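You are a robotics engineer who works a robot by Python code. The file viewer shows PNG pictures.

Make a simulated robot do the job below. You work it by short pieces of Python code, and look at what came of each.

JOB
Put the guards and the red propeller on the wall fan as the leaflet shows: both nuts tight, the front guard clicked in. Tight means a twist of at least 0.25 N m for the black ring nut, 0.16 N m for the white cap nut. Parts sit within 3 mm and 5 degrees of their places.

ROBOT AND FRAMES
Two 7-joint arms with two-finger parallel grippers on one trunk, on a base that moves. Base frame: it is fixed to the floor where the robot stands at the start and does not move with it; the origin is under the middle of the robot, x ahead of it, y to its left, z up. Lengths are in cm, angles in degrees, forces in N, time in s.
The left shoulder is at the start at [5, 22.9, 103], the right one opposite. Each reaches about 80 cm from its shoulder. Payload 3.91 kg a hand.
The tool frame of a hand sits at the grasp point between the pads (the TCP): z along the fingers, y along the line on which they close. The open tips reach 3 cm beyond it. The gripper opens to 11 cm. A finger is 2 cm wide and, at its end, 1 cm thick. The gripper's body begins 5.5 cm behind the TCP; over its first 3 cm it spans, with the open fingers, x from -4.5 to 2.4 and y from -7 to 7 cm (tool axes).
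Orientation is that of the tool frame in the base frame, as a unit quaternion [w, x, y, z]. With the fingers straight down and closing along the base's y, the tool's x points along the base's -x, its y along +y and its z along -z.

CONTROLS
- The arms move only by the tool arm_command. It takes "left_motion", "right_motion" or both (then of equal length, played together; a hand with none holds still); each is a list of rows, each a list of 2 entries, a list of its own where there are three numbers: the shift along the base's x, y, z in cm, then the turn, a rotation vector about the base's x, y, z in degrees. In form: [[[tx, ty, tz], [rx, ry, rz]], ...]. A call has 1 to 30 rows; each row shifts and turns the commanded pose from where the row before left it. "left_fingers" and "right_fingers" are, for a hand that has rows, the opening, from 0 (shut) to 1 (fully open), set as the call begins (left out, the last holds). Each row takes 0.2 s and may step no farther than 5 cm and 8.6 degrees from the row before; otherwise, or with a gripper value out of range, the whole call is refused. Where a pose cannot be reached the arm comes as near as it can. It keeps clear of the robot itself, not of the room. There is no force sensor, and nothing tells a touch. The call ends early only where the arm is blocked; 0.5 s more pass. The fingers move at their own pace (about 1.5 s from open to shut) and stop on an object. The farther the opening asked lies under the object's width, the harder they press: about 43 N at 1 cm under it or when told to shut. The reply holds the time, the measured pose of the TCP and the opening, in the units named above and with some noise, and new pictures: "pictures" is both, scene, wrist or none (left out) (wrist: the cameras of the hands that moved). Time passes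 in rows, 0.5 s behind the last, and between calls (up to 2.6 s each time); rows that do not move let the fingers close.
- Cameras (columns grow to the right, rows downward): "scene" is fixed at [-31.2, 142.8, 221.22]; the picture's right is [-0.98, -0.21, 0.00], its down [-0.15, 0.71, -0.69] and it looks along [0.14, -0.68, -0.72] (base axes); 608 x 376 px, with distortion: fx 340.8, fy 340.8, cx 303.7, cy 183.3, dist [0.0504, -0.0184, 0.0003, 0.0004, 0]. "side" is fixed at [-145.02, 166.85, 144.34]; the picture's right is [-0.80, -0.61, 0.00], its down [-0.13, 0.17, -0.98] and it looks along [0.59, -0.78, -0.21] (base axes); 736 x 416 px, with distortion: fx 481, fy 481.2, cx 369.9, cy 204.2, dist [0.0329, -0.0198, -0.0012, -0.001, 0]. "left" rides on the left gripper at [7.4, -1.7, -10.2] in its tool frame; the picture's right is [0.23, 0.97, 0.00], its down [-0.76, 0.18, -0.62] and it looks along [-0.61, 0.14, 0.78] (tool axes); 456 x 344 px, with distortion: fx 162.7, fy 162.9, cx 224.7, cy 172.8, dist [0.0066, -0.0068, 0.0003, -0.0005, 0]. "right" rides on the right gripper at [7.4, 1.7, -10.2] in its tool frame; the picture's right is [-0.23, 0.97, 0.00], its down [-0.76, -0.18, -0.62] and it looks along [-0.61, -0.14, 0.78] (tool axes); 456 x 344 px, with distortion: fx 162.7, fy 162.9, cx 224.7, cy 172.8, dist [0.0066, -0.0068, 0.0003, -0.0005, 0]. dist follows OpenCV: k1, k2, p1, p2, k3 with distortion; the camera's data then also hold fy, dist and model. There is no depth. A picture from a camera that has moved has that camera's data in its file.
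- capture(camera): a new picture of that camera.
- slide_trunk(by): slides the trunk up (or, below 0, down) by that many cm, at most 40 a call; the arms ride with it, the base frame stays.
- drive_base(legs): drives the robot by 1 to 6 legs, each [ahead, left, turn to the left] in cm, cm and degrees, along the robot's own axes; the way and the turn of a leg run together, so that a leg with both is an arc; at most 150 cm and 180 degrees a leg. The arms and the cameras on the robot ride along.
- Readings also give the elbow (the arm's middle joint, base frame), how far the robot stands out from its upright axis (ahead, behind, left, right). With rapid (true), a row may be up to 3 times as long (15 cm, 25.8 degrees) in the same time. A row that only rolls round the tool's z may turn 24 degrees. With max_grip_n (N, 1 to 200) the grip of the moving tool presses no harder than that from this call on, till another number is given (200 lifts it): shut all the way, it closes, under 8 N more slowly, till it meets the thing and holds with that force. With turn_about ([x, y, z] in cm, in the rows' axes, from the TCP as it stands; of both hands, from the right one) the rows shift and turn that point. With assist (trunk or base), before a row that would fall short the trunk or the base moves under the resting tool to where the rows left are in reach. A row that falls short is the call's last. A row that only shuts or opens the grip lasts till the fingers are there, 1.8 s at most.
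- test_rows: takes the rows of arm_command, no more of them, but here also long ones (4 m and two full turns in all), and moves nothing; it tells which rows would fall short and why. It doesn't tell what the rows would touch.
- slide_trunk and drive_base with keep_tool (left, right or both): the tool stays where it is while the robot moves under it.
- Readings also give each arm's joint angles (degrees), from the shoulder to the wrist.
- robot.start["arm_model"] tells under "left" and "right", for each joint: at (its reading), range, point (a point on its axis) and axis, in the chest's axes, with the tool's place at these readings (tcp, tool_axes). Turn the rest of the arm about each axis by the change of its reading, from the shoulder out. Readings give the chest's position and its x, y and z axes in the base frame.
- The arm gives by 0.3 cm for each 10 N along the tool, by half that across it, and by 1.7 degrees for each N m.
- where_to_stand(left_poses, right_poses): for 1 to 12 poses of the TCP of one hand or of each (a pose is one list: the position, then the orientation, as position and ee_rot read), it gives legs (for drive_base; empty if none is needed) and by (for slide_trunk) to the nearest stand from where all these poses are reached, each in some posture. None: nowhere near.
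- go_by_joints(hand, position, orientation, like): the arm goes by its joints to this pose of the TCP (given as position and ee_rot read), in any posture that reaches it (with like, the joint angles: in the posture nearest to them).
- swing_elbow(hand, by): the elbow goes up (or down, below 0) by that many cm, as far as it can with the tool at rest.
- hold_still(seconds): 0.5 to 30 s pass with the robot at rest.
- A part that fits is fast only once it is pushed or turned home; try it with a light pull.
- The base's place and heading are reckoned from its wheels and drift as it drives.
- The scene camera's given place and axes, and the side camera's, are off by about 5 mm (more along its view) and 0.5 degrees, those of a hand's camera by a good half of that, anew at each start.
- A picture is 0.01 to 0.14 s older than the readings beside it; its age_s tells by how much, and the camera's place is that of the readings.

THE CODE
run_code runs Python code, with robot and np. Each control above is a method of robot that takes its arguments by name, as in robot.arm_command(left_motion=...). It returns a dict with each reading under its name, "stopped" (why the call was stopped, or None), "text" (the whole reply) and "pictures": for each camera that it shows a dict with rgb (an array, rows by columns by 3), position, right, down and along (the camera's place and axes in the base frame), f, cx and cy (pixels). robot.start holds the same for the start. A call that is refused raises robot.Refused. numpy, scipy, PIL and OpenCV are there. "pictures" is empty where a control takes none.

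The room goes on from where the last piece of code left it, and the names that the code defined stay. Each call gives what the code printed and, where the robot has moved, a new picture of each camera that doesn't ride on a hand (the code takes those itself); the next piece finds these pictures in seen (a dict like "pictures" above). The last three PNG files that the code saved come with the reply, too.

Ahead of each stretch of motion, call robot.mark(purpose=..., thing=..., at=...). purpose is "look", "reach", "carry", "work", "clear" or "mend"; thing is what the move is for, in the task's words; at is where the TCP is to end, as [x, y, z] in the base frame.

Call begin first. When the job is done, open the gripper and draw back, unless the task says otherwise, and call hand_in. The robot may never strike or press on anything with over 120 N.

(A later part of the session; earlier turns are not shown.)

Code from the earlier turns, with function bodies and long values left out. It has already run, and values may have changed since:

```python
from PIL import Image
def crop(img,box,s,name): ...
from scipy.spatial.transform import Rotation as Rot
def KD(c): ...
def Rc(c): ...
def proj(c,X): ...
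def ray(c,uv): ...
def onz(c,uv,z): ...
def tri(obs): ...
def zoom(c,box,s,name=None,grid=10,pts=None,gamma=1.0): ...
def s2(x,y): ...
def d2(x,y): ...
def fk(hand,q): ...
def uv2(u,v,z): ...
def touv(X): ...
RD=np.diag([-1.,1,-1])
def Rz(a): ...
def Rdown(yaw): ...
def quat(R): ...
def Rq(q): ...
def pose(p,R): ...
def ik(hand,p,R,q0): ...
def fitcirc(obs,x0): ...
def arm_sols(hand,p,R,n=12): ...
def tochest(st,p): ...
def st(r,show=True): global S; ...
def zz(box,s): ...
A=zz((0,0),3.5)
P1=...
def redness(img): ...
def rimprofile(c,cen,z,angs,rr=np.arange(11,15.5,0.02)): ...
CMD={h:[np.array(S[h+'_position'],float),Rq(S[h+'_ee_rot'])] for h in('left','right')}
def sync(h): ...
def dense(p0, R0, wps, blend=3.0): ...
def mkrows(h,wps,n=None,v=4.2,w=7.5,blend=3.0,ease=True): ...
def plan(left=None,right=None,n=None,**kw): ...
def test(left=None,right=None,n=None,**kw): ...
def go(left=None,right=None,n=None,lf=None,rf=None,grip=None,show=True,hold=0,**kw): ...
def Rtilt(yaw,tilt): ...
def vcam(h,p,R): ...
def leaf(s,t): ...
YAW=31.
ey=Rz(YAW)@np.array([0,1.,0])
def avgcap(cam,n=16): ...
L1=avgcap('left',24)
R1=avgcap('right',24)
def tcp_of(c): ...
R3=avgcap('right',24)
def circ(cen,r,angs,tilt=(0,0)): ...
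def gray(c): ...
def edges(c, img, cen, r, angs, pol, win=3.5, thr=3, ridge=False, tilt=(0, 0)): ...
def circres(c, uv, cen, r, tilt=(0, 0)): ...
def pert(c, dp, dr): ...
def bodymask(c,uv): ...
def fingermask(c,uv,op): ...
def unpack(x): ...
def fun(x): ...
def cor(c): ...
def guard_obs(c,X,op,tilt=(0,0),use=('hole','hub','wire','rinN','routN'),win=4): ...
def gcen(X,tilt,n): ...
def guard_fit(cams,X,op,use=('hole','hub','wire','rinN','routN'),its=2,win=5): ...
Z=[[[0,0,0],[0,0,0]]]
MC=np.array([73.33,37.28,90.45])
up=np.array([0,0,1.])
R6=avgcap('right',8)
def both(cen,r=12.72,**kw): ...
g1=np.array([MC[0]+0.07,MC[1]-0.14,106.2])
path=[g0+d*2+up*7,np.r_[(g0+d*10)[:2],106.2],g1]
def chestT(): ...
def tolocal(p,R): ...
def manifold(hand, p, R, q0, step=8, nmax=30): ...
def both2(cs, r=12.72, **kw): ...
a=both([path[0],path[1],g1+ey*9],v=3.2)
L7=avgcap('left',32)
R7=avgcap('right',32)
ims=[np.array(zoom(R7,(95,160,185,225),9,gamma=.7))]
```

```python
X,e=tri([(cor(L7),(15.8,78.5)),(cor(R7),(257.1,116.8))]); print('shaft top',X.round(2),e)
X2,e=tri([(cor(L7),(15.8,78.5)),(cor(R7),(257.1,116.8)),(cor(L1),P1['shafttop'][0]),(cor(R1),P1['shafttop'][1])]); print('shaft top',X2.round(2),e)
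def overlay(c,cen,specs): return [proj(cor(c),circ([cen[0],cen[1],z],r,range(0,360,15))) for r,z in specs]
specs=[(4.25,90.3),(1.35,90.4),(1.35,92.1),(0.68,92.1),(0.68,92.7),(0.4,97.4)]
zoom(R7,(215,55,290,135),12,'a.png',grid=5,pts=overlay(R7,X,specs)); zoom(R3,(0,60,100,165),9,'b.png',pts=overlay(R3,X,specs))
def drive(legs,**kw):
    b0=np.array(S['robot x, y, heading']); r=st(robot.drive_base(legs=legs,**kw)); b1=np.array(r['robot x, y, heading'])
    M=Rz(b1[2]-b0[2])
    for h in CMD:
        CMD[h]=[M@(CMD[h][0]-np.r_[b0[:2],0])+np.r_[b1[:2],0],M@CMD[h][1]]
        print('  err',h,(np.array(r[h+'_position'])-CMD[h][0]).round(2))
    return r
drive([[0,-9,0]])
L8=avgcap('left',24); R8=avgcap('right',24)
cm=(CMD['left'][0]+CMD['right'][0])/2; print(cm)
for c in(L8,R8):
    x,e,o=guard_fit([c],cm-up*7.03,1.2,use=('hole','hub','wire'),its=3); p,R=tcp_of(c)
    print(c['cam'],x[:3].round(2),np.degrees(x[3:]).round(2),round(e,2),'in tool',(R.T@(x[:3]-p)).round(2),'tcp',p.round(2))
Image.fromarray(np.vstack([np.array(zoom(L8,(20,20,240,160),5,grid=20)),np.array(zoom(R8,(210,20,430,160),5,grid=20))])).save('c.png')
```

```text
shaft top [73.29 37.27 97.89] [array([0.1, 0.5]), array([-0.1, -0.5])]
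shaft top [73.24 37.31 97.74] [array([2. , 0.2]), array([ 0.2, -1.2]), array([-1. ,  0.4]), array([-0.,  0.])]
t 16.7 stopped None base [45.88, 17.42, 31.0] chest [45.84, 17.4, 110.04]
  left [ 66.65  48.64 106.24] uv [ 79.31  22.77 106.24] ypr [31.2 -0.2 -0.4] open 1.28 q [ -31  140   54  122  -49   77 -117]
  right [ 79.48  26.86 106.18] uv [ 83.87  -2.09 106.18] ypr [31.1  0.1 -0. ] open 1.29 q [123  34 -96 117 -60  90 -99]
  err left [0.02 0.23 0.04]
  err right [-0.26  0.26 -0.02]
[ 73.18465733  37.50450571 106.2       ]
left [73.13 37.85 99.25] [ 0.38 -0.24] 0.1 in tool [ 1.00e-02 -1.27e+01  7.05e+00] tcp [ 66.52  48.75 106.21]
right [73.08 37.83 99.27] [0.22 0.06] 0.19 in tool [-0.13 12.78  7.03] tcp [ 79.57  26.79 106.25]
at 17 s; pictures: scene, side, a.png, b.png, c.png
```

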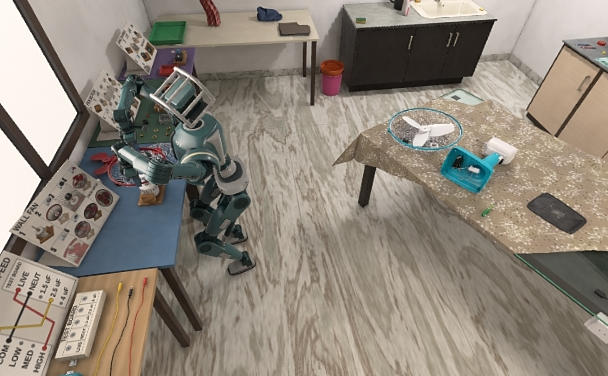

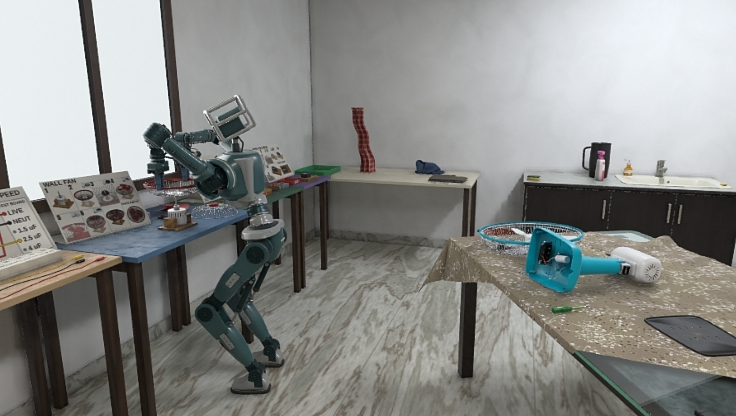

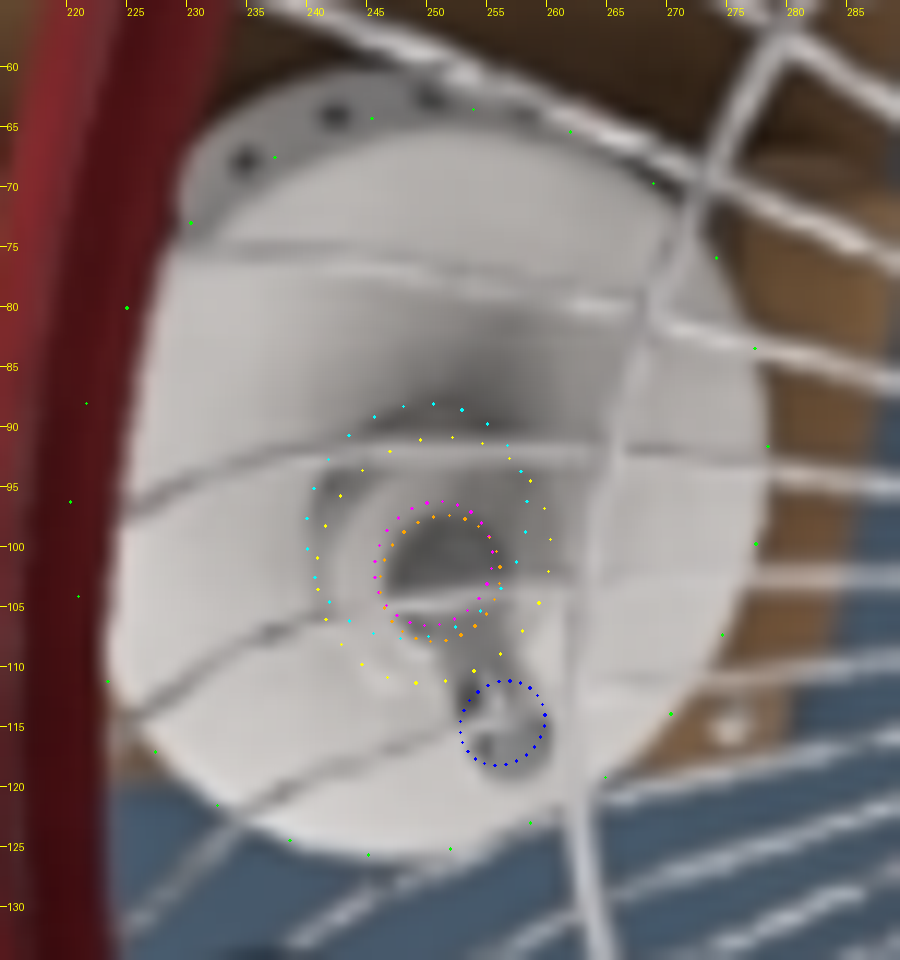

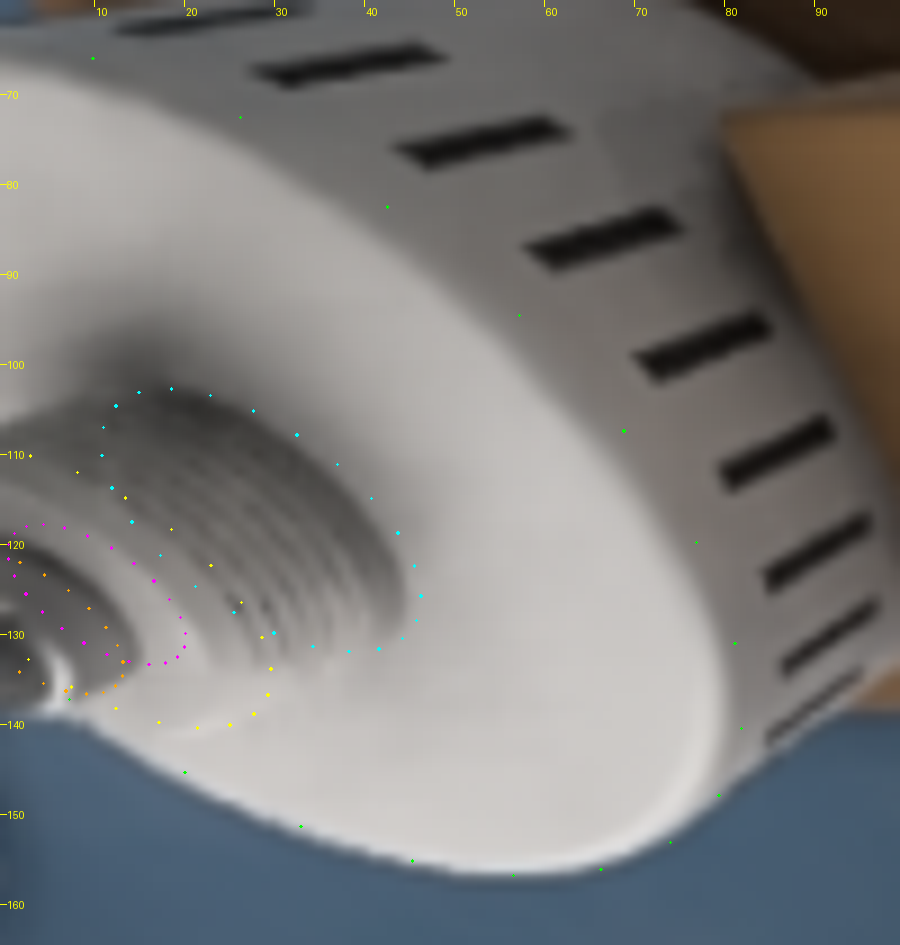

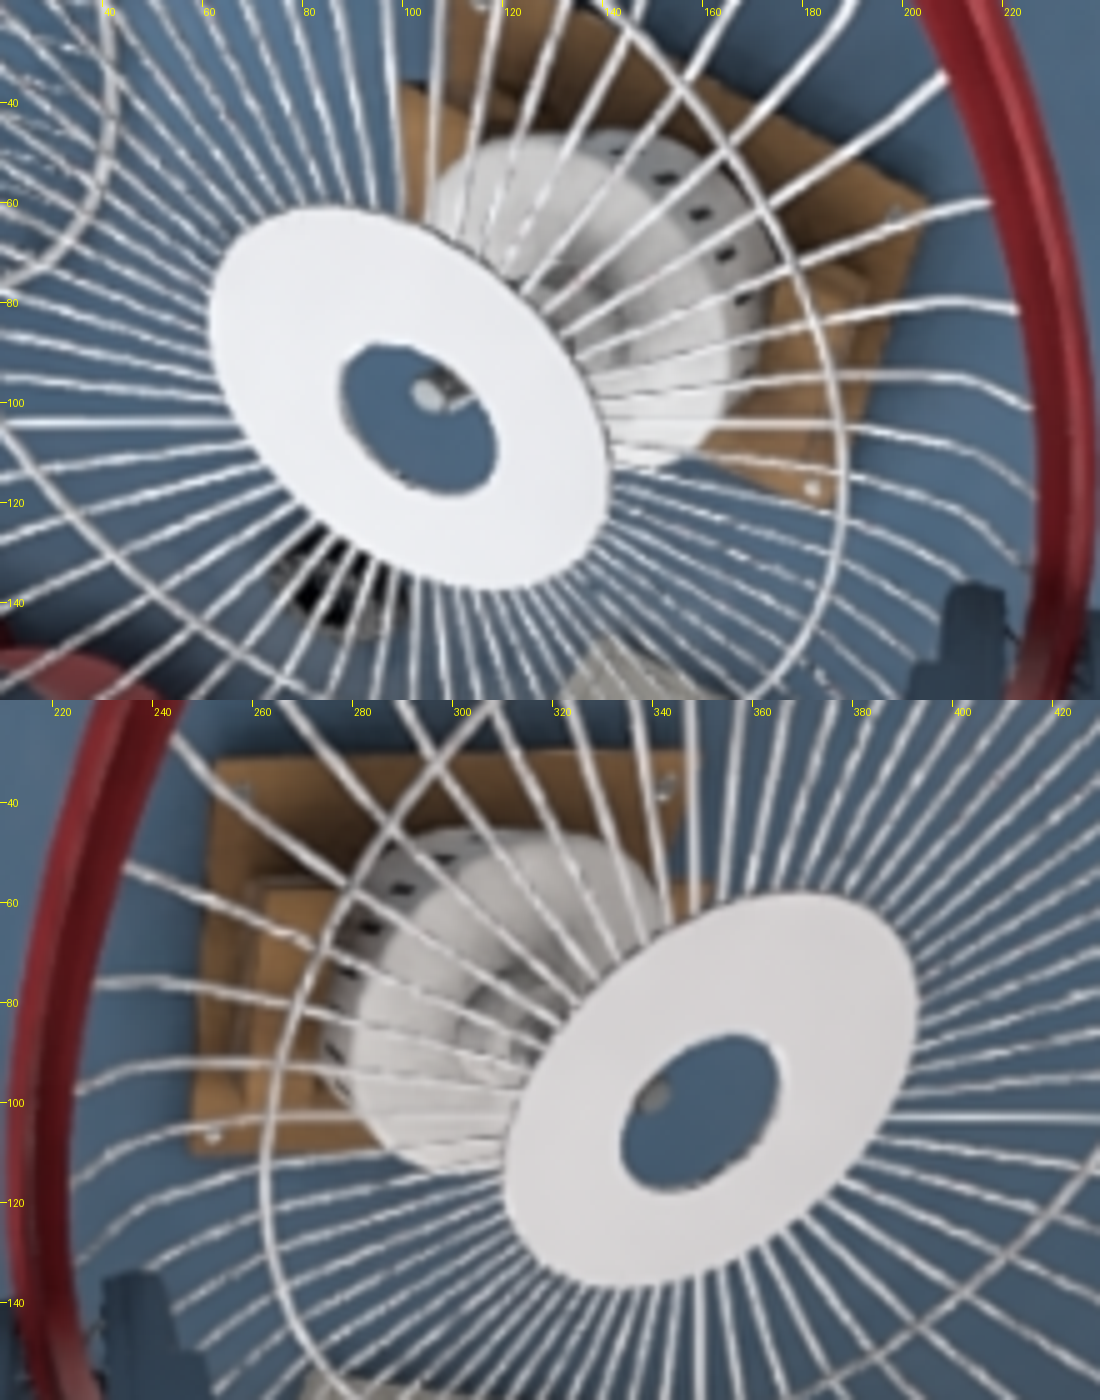

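```python
Image.fromarray(np.hstack([np.array(zoom(L8,(92,86,122,112),24,grid=5)),np.array(zoom(R8,(326,86,356,112),24,grid=5))])).save('a.png')
def tie(cams,X0,op=1.2):
    xs=[guard_fit([c],X0,op,use=('hole','hub','wire'),its=3)[0] for c in cams]; xm=np.mean(xs,0); out=[]
    for c,x in zip(cams,xs):
        cc=dict(cor(c)); cc['position']=cc['position']+xm[:3]-x[:3]; out.append(cc)
    return xm,out
xm,(cl,cr)=tie([L8,R8],cm-up*7.03)
X,e=tri([(cl,(105.0,98.5)),(cr,(340.0,98.7))]); print(xm.round(2),X.round(2),e,'offset',(X-xm[:3]).round(2))
```

```text
[ 7.311e+01  3.784e+01  9.926e+01  1.000e-02 -0.000e+00] [73.1  37.41 98.21] [array([ 0., -0.]), array([0., 0.])] offset [-0.   -0.43 -1.05]
at 17 s; pictures: a.png
```

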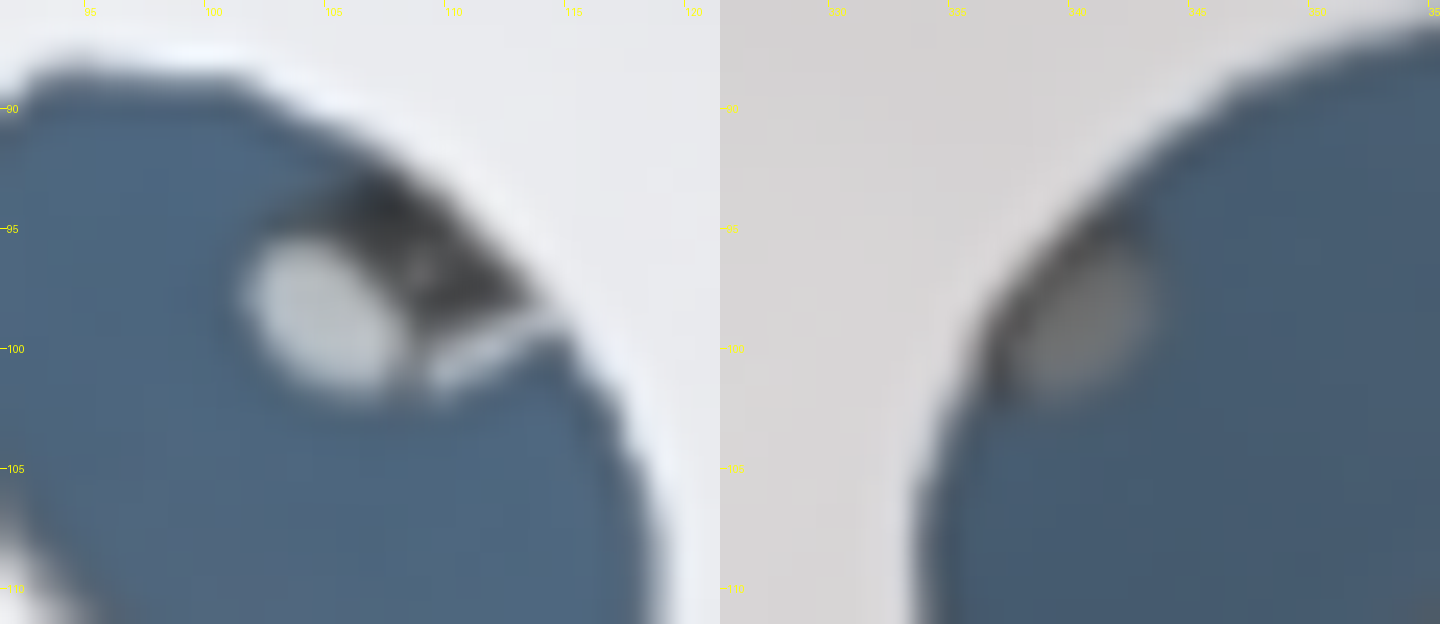

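```python
def shift2(ds,**kw):
    return go(left=[(CMD['left'][0]+np.array(d),CMD['left'][1]) for d in ds],right=[(CMD['right'][0]+np.array(d),CMD['right'][1]) for d in ds],**kw)
shift2([[0,-0.43,-1.0],[0,-0.43,-5.6]],v=1.8,blend=0.5)
L9=avgcap('left',24); R9=avgcap('right',24)
cm=(CMD['left'][0]+CMD['right'][0])/2
xm,(cl,cr)=tie([L9,R9],cm+[-0.07,0.33,-6.95]); print(xm.round(2),np.degrees(xm[3:]))
def ov(cc,cen,specs): return [proj(cc,circ([cen[0],cen[1],z],r,range(0,360,15))) for r,z in specs]
sp=[(0.4,98.1),(1.3,92.7),(0.66,92.7),(0.66,93.3)]
Image.fromarray(np.hstack([np.array(zoom(L9,(55,80,130,140),11,grid=5,pts=ov(cl,xm,sp))),np.array(zoom(R9,(325,80,400,140),11,grid=5,pts=ov(cr,xm,sp)))])).save('a.png')
```

```text
t 18.2 stopped None base [45.9, 17.39, 31.0] chest [45.84, 17.39, 110.09]
  left [ 66.38  48.05 100.64] uv [ 78.85  22.31 100.64] ypr [31.2 -0.2 -0.2] open 1.28 q [ -38  140   53  127  -58   70 -111]
  right [ 79.69  26.36 100.57] uv [ 83.9   -2.63 100.57] ypr [31.1  0.1 -0.1] open 1.3 q [ 118   35 -100  122  -68   84  -96]
  err left [-0.25  0.07  0.04] [-0.2 -0.2  0.2]
  err right [-0.05  0.19 -0.03] [-0.1  0.1  0.1]
[73.09 37.32 93.54  0.    0.  ] [0.15389186 0.02558475]
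at 18 s; pictures: scene, side, a.png
```

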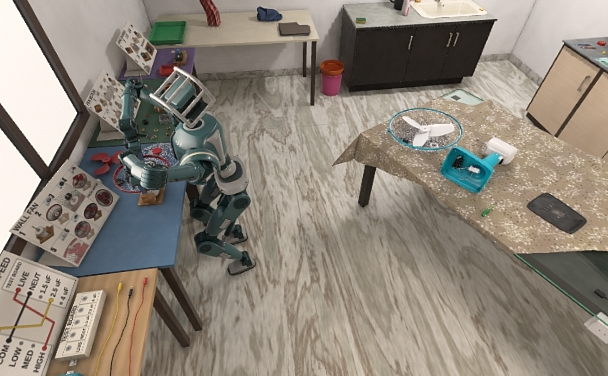

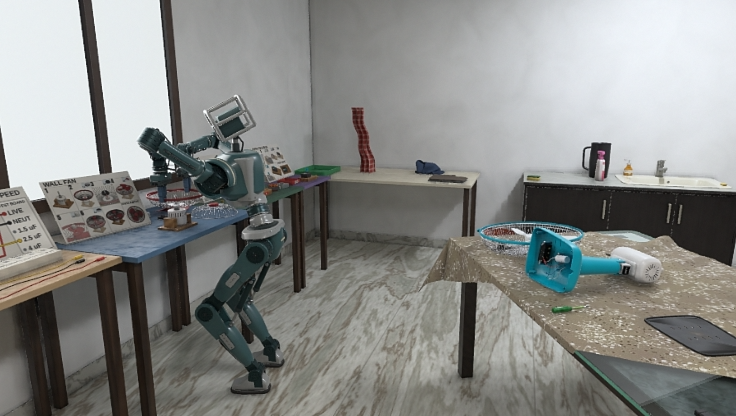

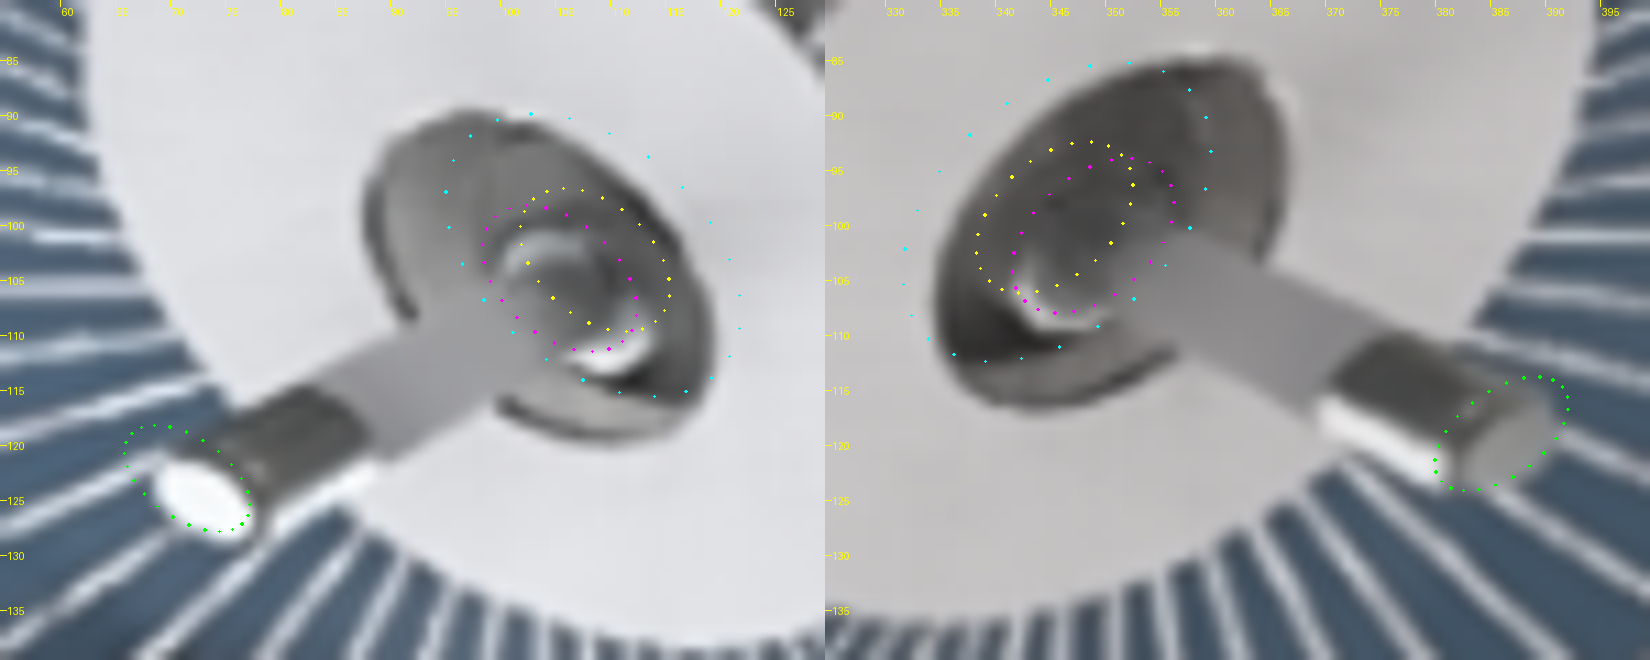

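```python
X,e=tri([(cl,(73.1,125.1)),(cr,(386.6,120.0))]); print(X.round(2),e,'offset',(X-xm[:3]).round(2))
X2,e=tri([(cl,(107.2,106.5)),(cr,(348.3,102.8))]); print(X2.round(2),e,'offset',(X2-xm[:3]).round(2))
off=(X-xm[:3])*[1,1,0]
if np.linalg.norm(off)<0.35:
    shift2([off+[0,0,-0.3],off+[0,0,-2.85]],v=0.8,blend=0.2)
    L10=avgcap('left',24); R10=avgcap('right',24)
    cm=(CMD['left'][0]+CMD['right'][0])/2
    xm,(cl,cr)=tie([L10,R10],cm+[-0.07,0.3,-7.0]); print(xm.round(2),np.degrees(xm[3:]))
    Image.fromarray(np.hstack([np.array(zoom(L10,(30,70,140,160),7.5,grid=5)),np.array(zoom(R10,(315,70,425,160),7.5,grid=5))])).save('a.png')
```

```text
[73.15 37.46 98.11] [array([ 0. , -0.4]), array([0. , 0.4])] offset [0.06 0.13 4.57]
[73.23 37.48 93.17] [array([-0. ,  0.2]), array([-0. , -0.2])] offset [ 0.14  0.16 -0.37]
t 19.6 stopped None base [45.9, 17.39, 31.0] chest [45.88, 17.48, 110.05]
  left [66.78 48.34 98.03] uv [79.33 22.45 98.03] ypr [31.1 -0.1 -0.3] open 1.29 q [ -45  138   55  128  -64   70 -109]
  right [79.62 26.47 97.94] uv [83.87 -2.5  97.94] ypr [31.2 -0.3  0.1] open 1.29 q [ 116   35 -103  124  -71   81  -95]
  err left [0.09 0.23 0.28] [-0.3 -0.1  0.1]
  err right [-0.18  0.17  0.19] [ 0.1 -0.3  0.2]
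[73.13 37.51 91.02 -0.   -0.  ] [-0.14953277 -0.14201792]
at 20 s; pictures: scene, side, a.png
```

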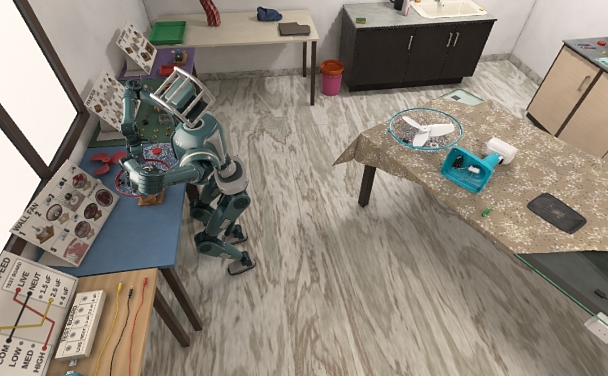

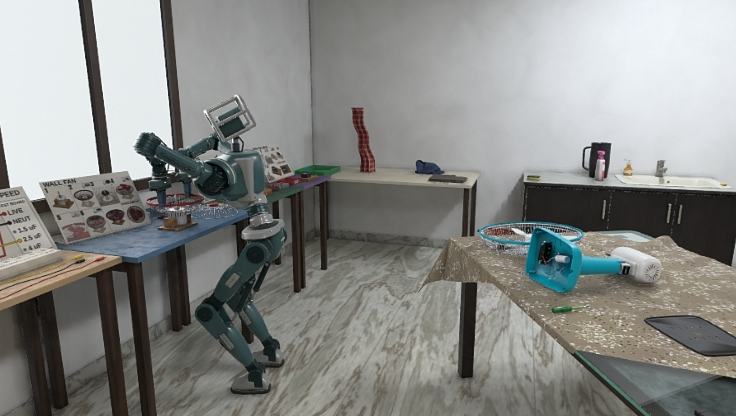

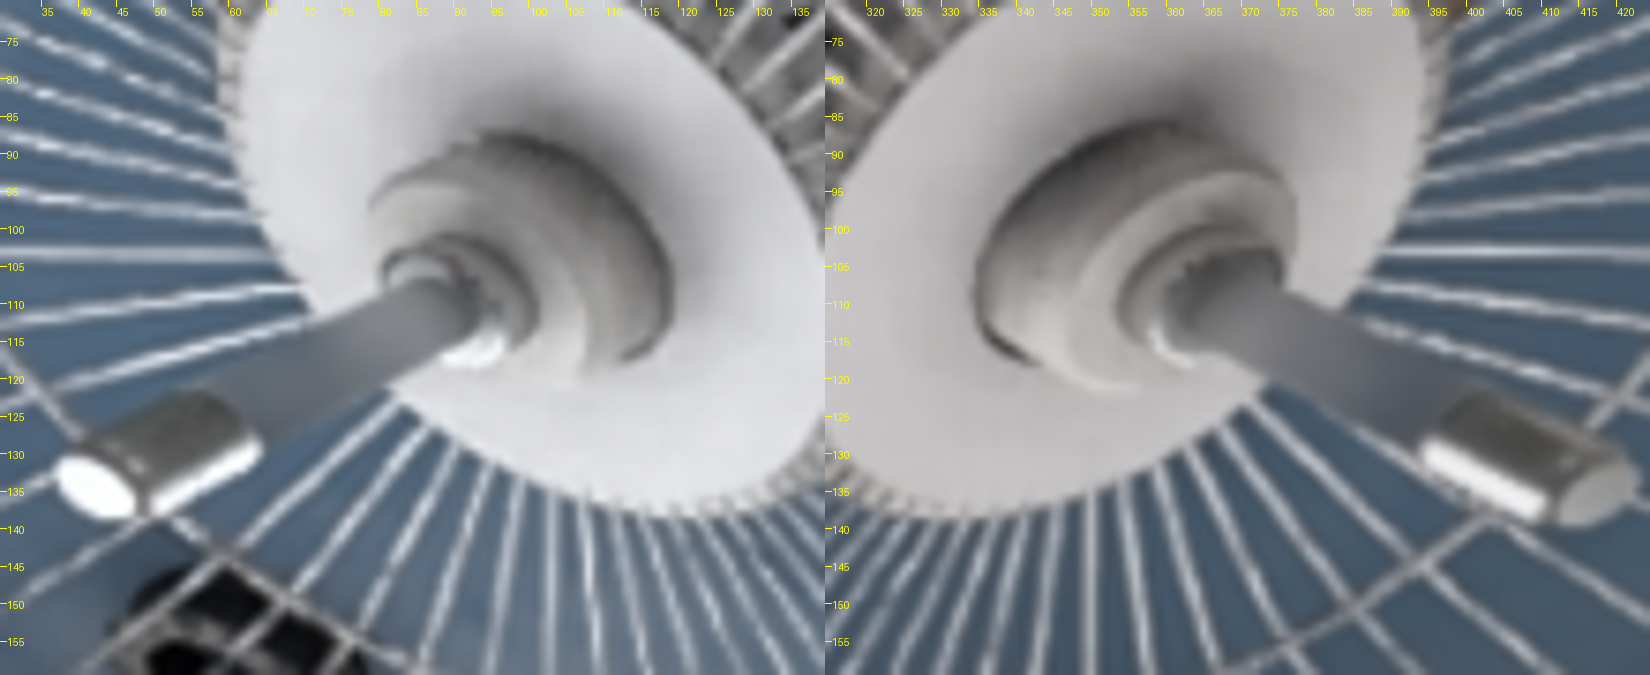

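```python
X,e=tri([(cl,(42.3,134.5)),(cr,(417.5,135.3))]); print(X.round(2),e,'offset',(X-xm[:3]).round(2))
SH=X.copy()
# boss top edge
a_=zz((30,70),7.5); b_=zz((315,70),7.5)
bl=[a_(*p) for p in[(372,205),(400,185),(450,182),(510,210),(560,260),(585,320),(582,370)]]
br=[b_(p[0]-825,p[1]) for p in[(1290,195),(1250,174),(1190,180),(1120,230),(1075,300),(1072,360),(1110,392)]]
x,e=fitcirc([(cl,bl),(cr,br)],[*X[:2],92.7,1.2]); print('boss top',x.round(2),e)
sp=[(4.1,xm[2]-0.25),(4.3,xm[2]-0.5),(4.3,xm[2]-1.0)]
Image.fromarray(np.hstack([np.array(zoom(L10,(50,45,170,150),7,pts=ov(cl,X,sp))),np.array(zoom(R10,(285,45,405,150),7,pts=ov(cr,X,sp)))])).save('a.png')
D1=avgcap('side',8); zoom(D1,(135,170,225,240),12,'b.png')
```

```text
[73.04 37.48 98.19] [array([ 0. , -0.1]), array([0. , 0.1])] offset [-0.09 -0.03  7.18]
boss top [73.05 37.48 92.74  1.28] 0.021482213650344226
at 20 s; pictures: a.png, b.png
```

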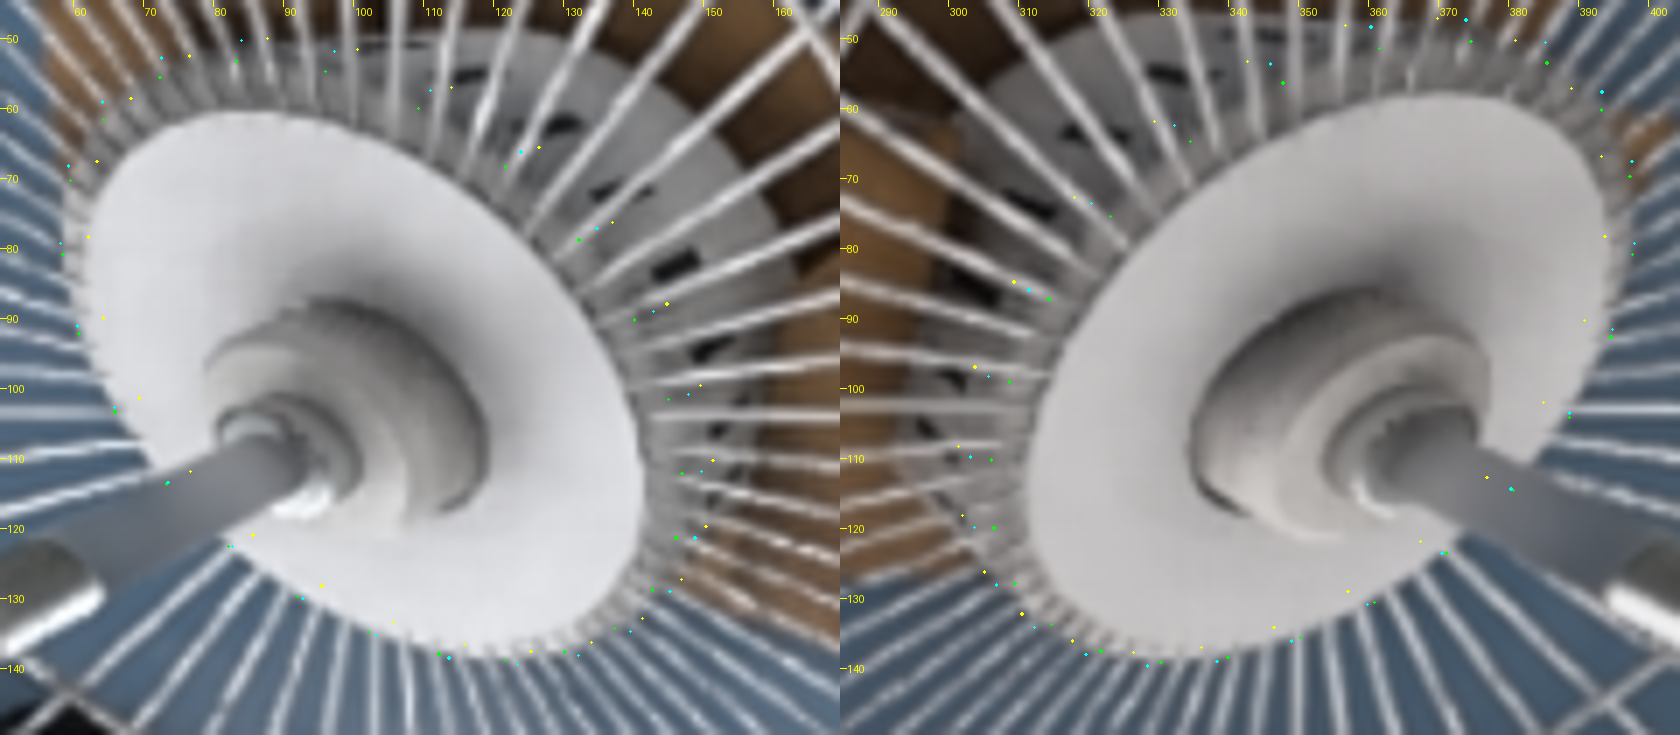

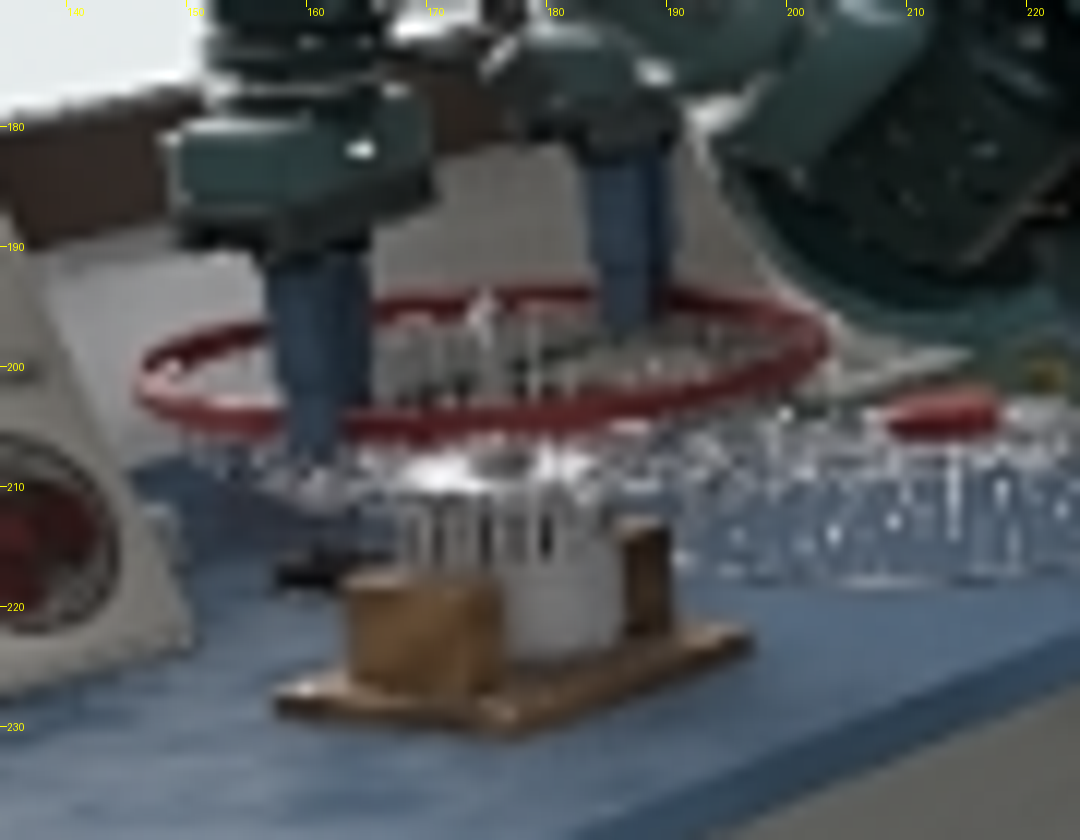

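```python
AX=np.array([73.09,37.46]); ODO=np.array([-0.2,0.19,0])
for h in CMD: CMD[h][0]=CMD[h][0]+np.array([-0.08,0.17,0.03])
Image.fromarray(np.hstack([np.array(zoom(R3,(60,178,106,214),16,grid=5,gamma=.55)),np.array(zoom(R6,(48,190,94,226),16,grid=5,gamma=.55))])).save('a.png')
X,e=tri([(cor(L1),P1['ring'][0]),(cor(R1),P1['ring'][1]),(cor(R3),(81.0,199.5))]); print('ring',X.round(2),e); RN=X+ODO
X,e=tri([(cor(L1),a(48,887)) if False else (cor(L1),zz((0,15),9)(48,887)),(cor(R7),zz((95,160),9)(390,394)),(cor(R3),A(93,827))]); print('prop',X.round(2),e); PR=X+ODO
X,e=tri([(cor(L1),P1['cap'][0]),(cor(R1),P1['cap'][1])]); print('cap',X.round(2),e); CN=X+ODO
for nm,p in(('nut',[RN[0],RN[1],85]),('axis',[*AX,95]),('axis hi',[*AX,103])):
    print(nm)
    o,e=manifold('right',p,Rdown(60),[100,25,-100,100,-75,80,-130],step=16,nmax=6)
    for q,el in o: print('  ',q.round(0),el.round(0),round(e,2))
```

```text
ring [95.57 32.47 82.58] [array([0.3, 0.4]), array([-0.2, -0.4]), array([-0.1,  0.3])]
prop [110.05  19.48  84.95] [array([-0. ,  0.6]), array([ 0.2, -0.6]), array([-0.6, -0. ])]
cap [105.94  35.06  83.65] [array([-0.2,  0.7]), array([-0.1, -0.7])]
nut
   [  54.   19.  -46.   88. -129.  113. -163.] [ 30. -32. -17.] 0.0
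   [  59.   23.  -56.   88. -120.  107. -158.] [ 31. -34. -14.] 0.0
   [  65.   27.  -65.   88. -113.  101. -155.] [ 31. -35. -11.] 0.0
   [  72.   29.  -76.   88. -106.   95. -153.] [ 32. -36.  -8.] 0.0
   [  80.   30.  -86.   88.  -99.   88. -152.] [ 32. -37.  -5.] 0.0
   [  87.   30.  -97.   88.  -92.   82. -151.] [ 33. -37.  -2.] 0.0
   [  94.   28. -107.   88.  -85.   75. -151.] [ 33. -36.   2.] 0.0
   [ 101.   26. -117.   88.  -78.   68. -152.] [ 33. -35.   5.] 0.0
   [ 107.   22. -127.   88.  -70.   62. -154.] [ 33. -33.   8.] 0.0
   [ 113.   18. -136.   88.  -62.   56. -157.] [ 33. -31.  10.] 0.0
   [ 117.   13. -144.   88.  -52.   50. -162.] [ 33. -29.  12.] 0.0
axis
   [  80.    9.  -74.  109.  -95.  107. -111.] [ 36. -26.  -5.] 0.0
   [  89.   10.  -82.  109.  -89.   98. -111.] [ 36. -27.  -0.] 0.0
   [  97.   11.  -90.  109.  -82.   89. -112.] [ 36. -27.   4.] 0.0
   [ 106.   11.  -98.  109.  -76.   81. -113.] [ 35. -27.   8.] 0.0
   [ 114.    9. -105.  109.  -70.   72. -116.] [ 33. -26.  12.] 0.0
   [ 122.    6. -113.  109.  -62.   65. -120.] [ 32. -24.  16.] 0.0
   [ 130.    3. -119.  109.  -54.   57. -125.] [ 30. -23.  19.] 0.0
   [ 136.   -2. -125.  109.  -45.   51. -131.] [ 27. -20.  22.] 0.0
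   [ 142.   -6. -130.  109.  -35.   47. -138.] [ 25. -18.  23.] 0.0
   [ 147.  -10. -134.  109.  -25.   43. -147.] [ 23. -16.  25.] 0.0
axis hi
   [  89.    6.  -67.  105.  -85.  113. -110.] [ 36. -24.   0.] 0.0
   [  97.    9.  -75.  105.  -79.  104. -111.] [ 36. -26.   4.] 0.0
   [ 106.   11.  -83.  105.  -73.   95. -113.] [ 35. -27.   8.] 0.0
   [ 114.   11.  -91.  105.  -66.   87. -116.] [ 33. -27.  12.] 0.0
   [ 122.   10. -100.  105.  -60.   80. -120.] [ 31. -27.  16.] 0.0
   [ 130.    8. -107.  105.  -52.   73. -125.] [ 29. -26.  20.] 0.0
   [ 138.    6. -115.  105.  -44.   67. -131.] [ 26. -24.  22.] 0.0
   [ 145.    2. -121.  105.  -35.   62. -138.] [ 24. -22.  25.] 0.0
   [ 151.   -2. -127.  105.  -26.   58. -145.] [ 21. -20.  26.] 0.0
   [ 156.   -7. -133.  105.  -16.   55. -153.] [ 19. -18.  27.] 0.0
at 20 s; pictures: a.png
```

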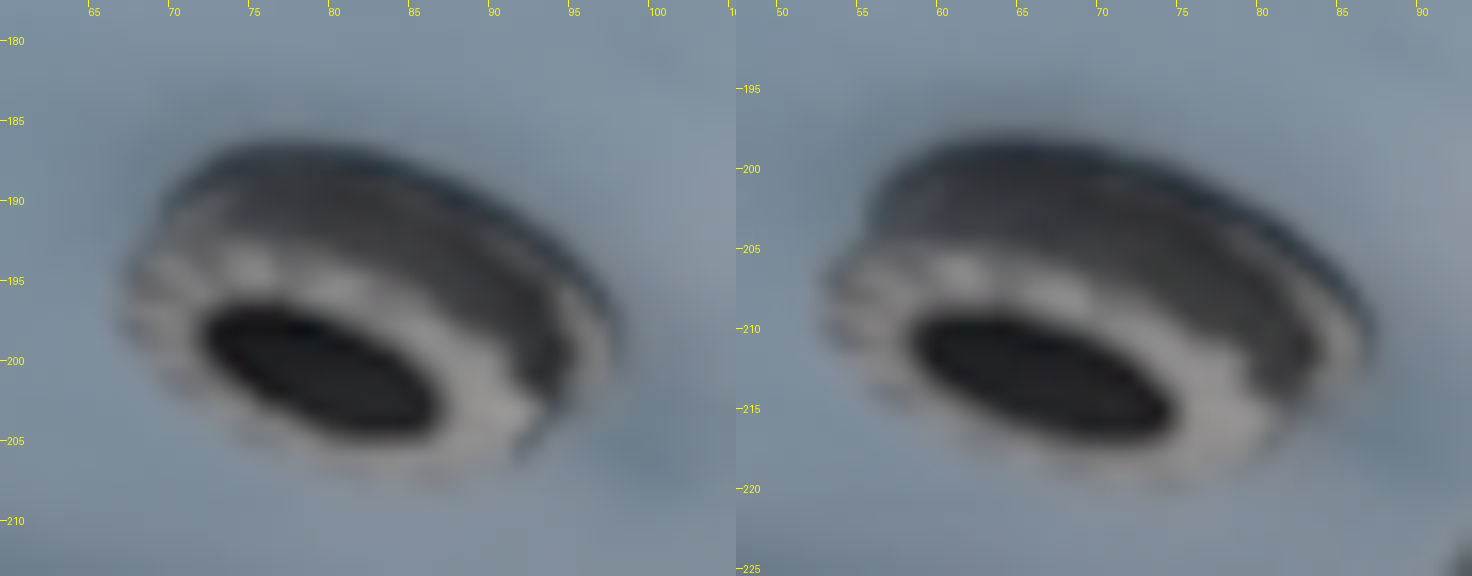

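```python
ex=Rz(YAW)@np.array([1.,0,0])
def Rroll(yaw,roll): return Rz(yaw)@Rot.from_euler('x',roll,degrees=True).as_matrix()@RD
pLw=np.r_[AX,104]+ey*19+ex*1.0; RLw=Rroll(YAW,-22)
print('left z axis',RLw[:,2].round(2)); c=vcam('left',pLw,RLw); print(c['position'].round(1),proj(c,[[*AX,91],[*AX,98],[*AX,102]]).round(0))
YN=62.
wl=[(CMD['left'][0]+up*3.5,CMD['left'][1]),(pLw,RLw)]
wr=[(CMD['right'][0]+up*4.5,CMD['right'][1]),(np.array([RN[0]-1.5,RN[1]-0.8,102.5]),Rdown(YN-4)),(np.array([RN[0],RN[1],91.5]),Rdown(YN))]
W,rows=plan(left=wl,right=wr,blend=2); t=robot.test_rows(**rows)['text']; print(t)
if t.startswith('every row'):
    robot.mark(purpose='clear',thing='rear guard',at=[float(a) for a in wr[0][0]])
    st(robot.arm_command(left_motion=Z,right_motion=Z,left_fingers=0.3,right_fingers=0.3))
    L11=avgcap('left',8); R11=avgcap('right',8)
    xm,_=tie([L11,R11],np.r_[AX,91.0],3.3); print(xm.round(2),np.degrees(xm[3:]))
```

```text
left z axis [ 0.19 -0.32 -0.93]
[ 56.6  52.4 114.1] [[145.  74.]
 [103.  77.]
 [ 66.  79.]]
every row is in reach
t 20.2 stopped None base [45.9, 17.39, 31.0] chest [45.86, 17.5, 109.97]
  left [66.79 48.25 97.72] uv [79.3  22.36 97.72] ypr [31.1 -0.1 -0.3] open 3.25 q [ -45  139   55  128  -64   69 -108]
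  right [79.52 26.61 97.54] uv [83.82 -2.34 97.54] ypr [31.2 -0.2 -0.2] open 3.33 q [ 115   34 -103  124  -72   81  -95]
[73.16 37.58 91.07 -0.   -0.  ] [-0.21120448 -0.12013142]
at 20 s; pictures: scene, side
```

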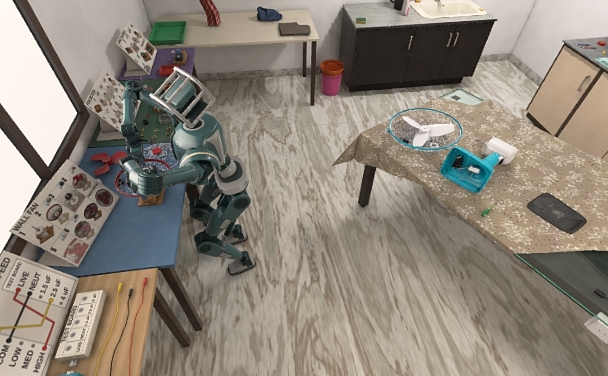

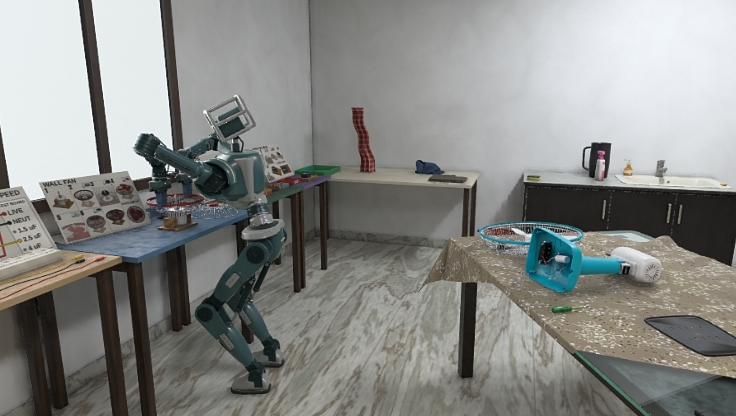

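```python
robot.mark(purpose='reach',thing='black ring nut',at=[float(RN[0]),float(RN[1]),85.2])
go(left=wl,right=wr,blend=2,rf=0.62)
L12=avgcap('left',16); R12=avgcap('right',24)
zoom(L12,(0,0,456,240),3.5,'a.png',grid=20); zoom(R12,(0,0,456,240),3.5,'b.png',grid=20); zoom(R12,(185,85,265,155),14,'c.png',gamma=.55,grid=5)
```

```text
t 22.5 stopped None base [45.9, 17.39, 31.0] chest [45.87, 17.51, 109.96]
  left [ 64.02  54.38 104.18] uv [ 78.81  29.07 104.18] ypr [ 29. -11. -19.] open 3.25 q [ -39  112   57  123  -53   76 -131]
  right [95.44 32.75 91.49] uv [100.88  -2.04  91.49] ypr [62.  -0.2 -0.1] open 6.82 q [ 100   29 -104   88  -81   82 -154]
  err left [-0.14  0.12  0.18] [ 0.1  0.1 -0.2]
  err right [ 0.07  0.09 -0.01] [-0.1 -0.2  0. ]
at 23 s; pictures: scene, side, a.png, b.png, c.png
```

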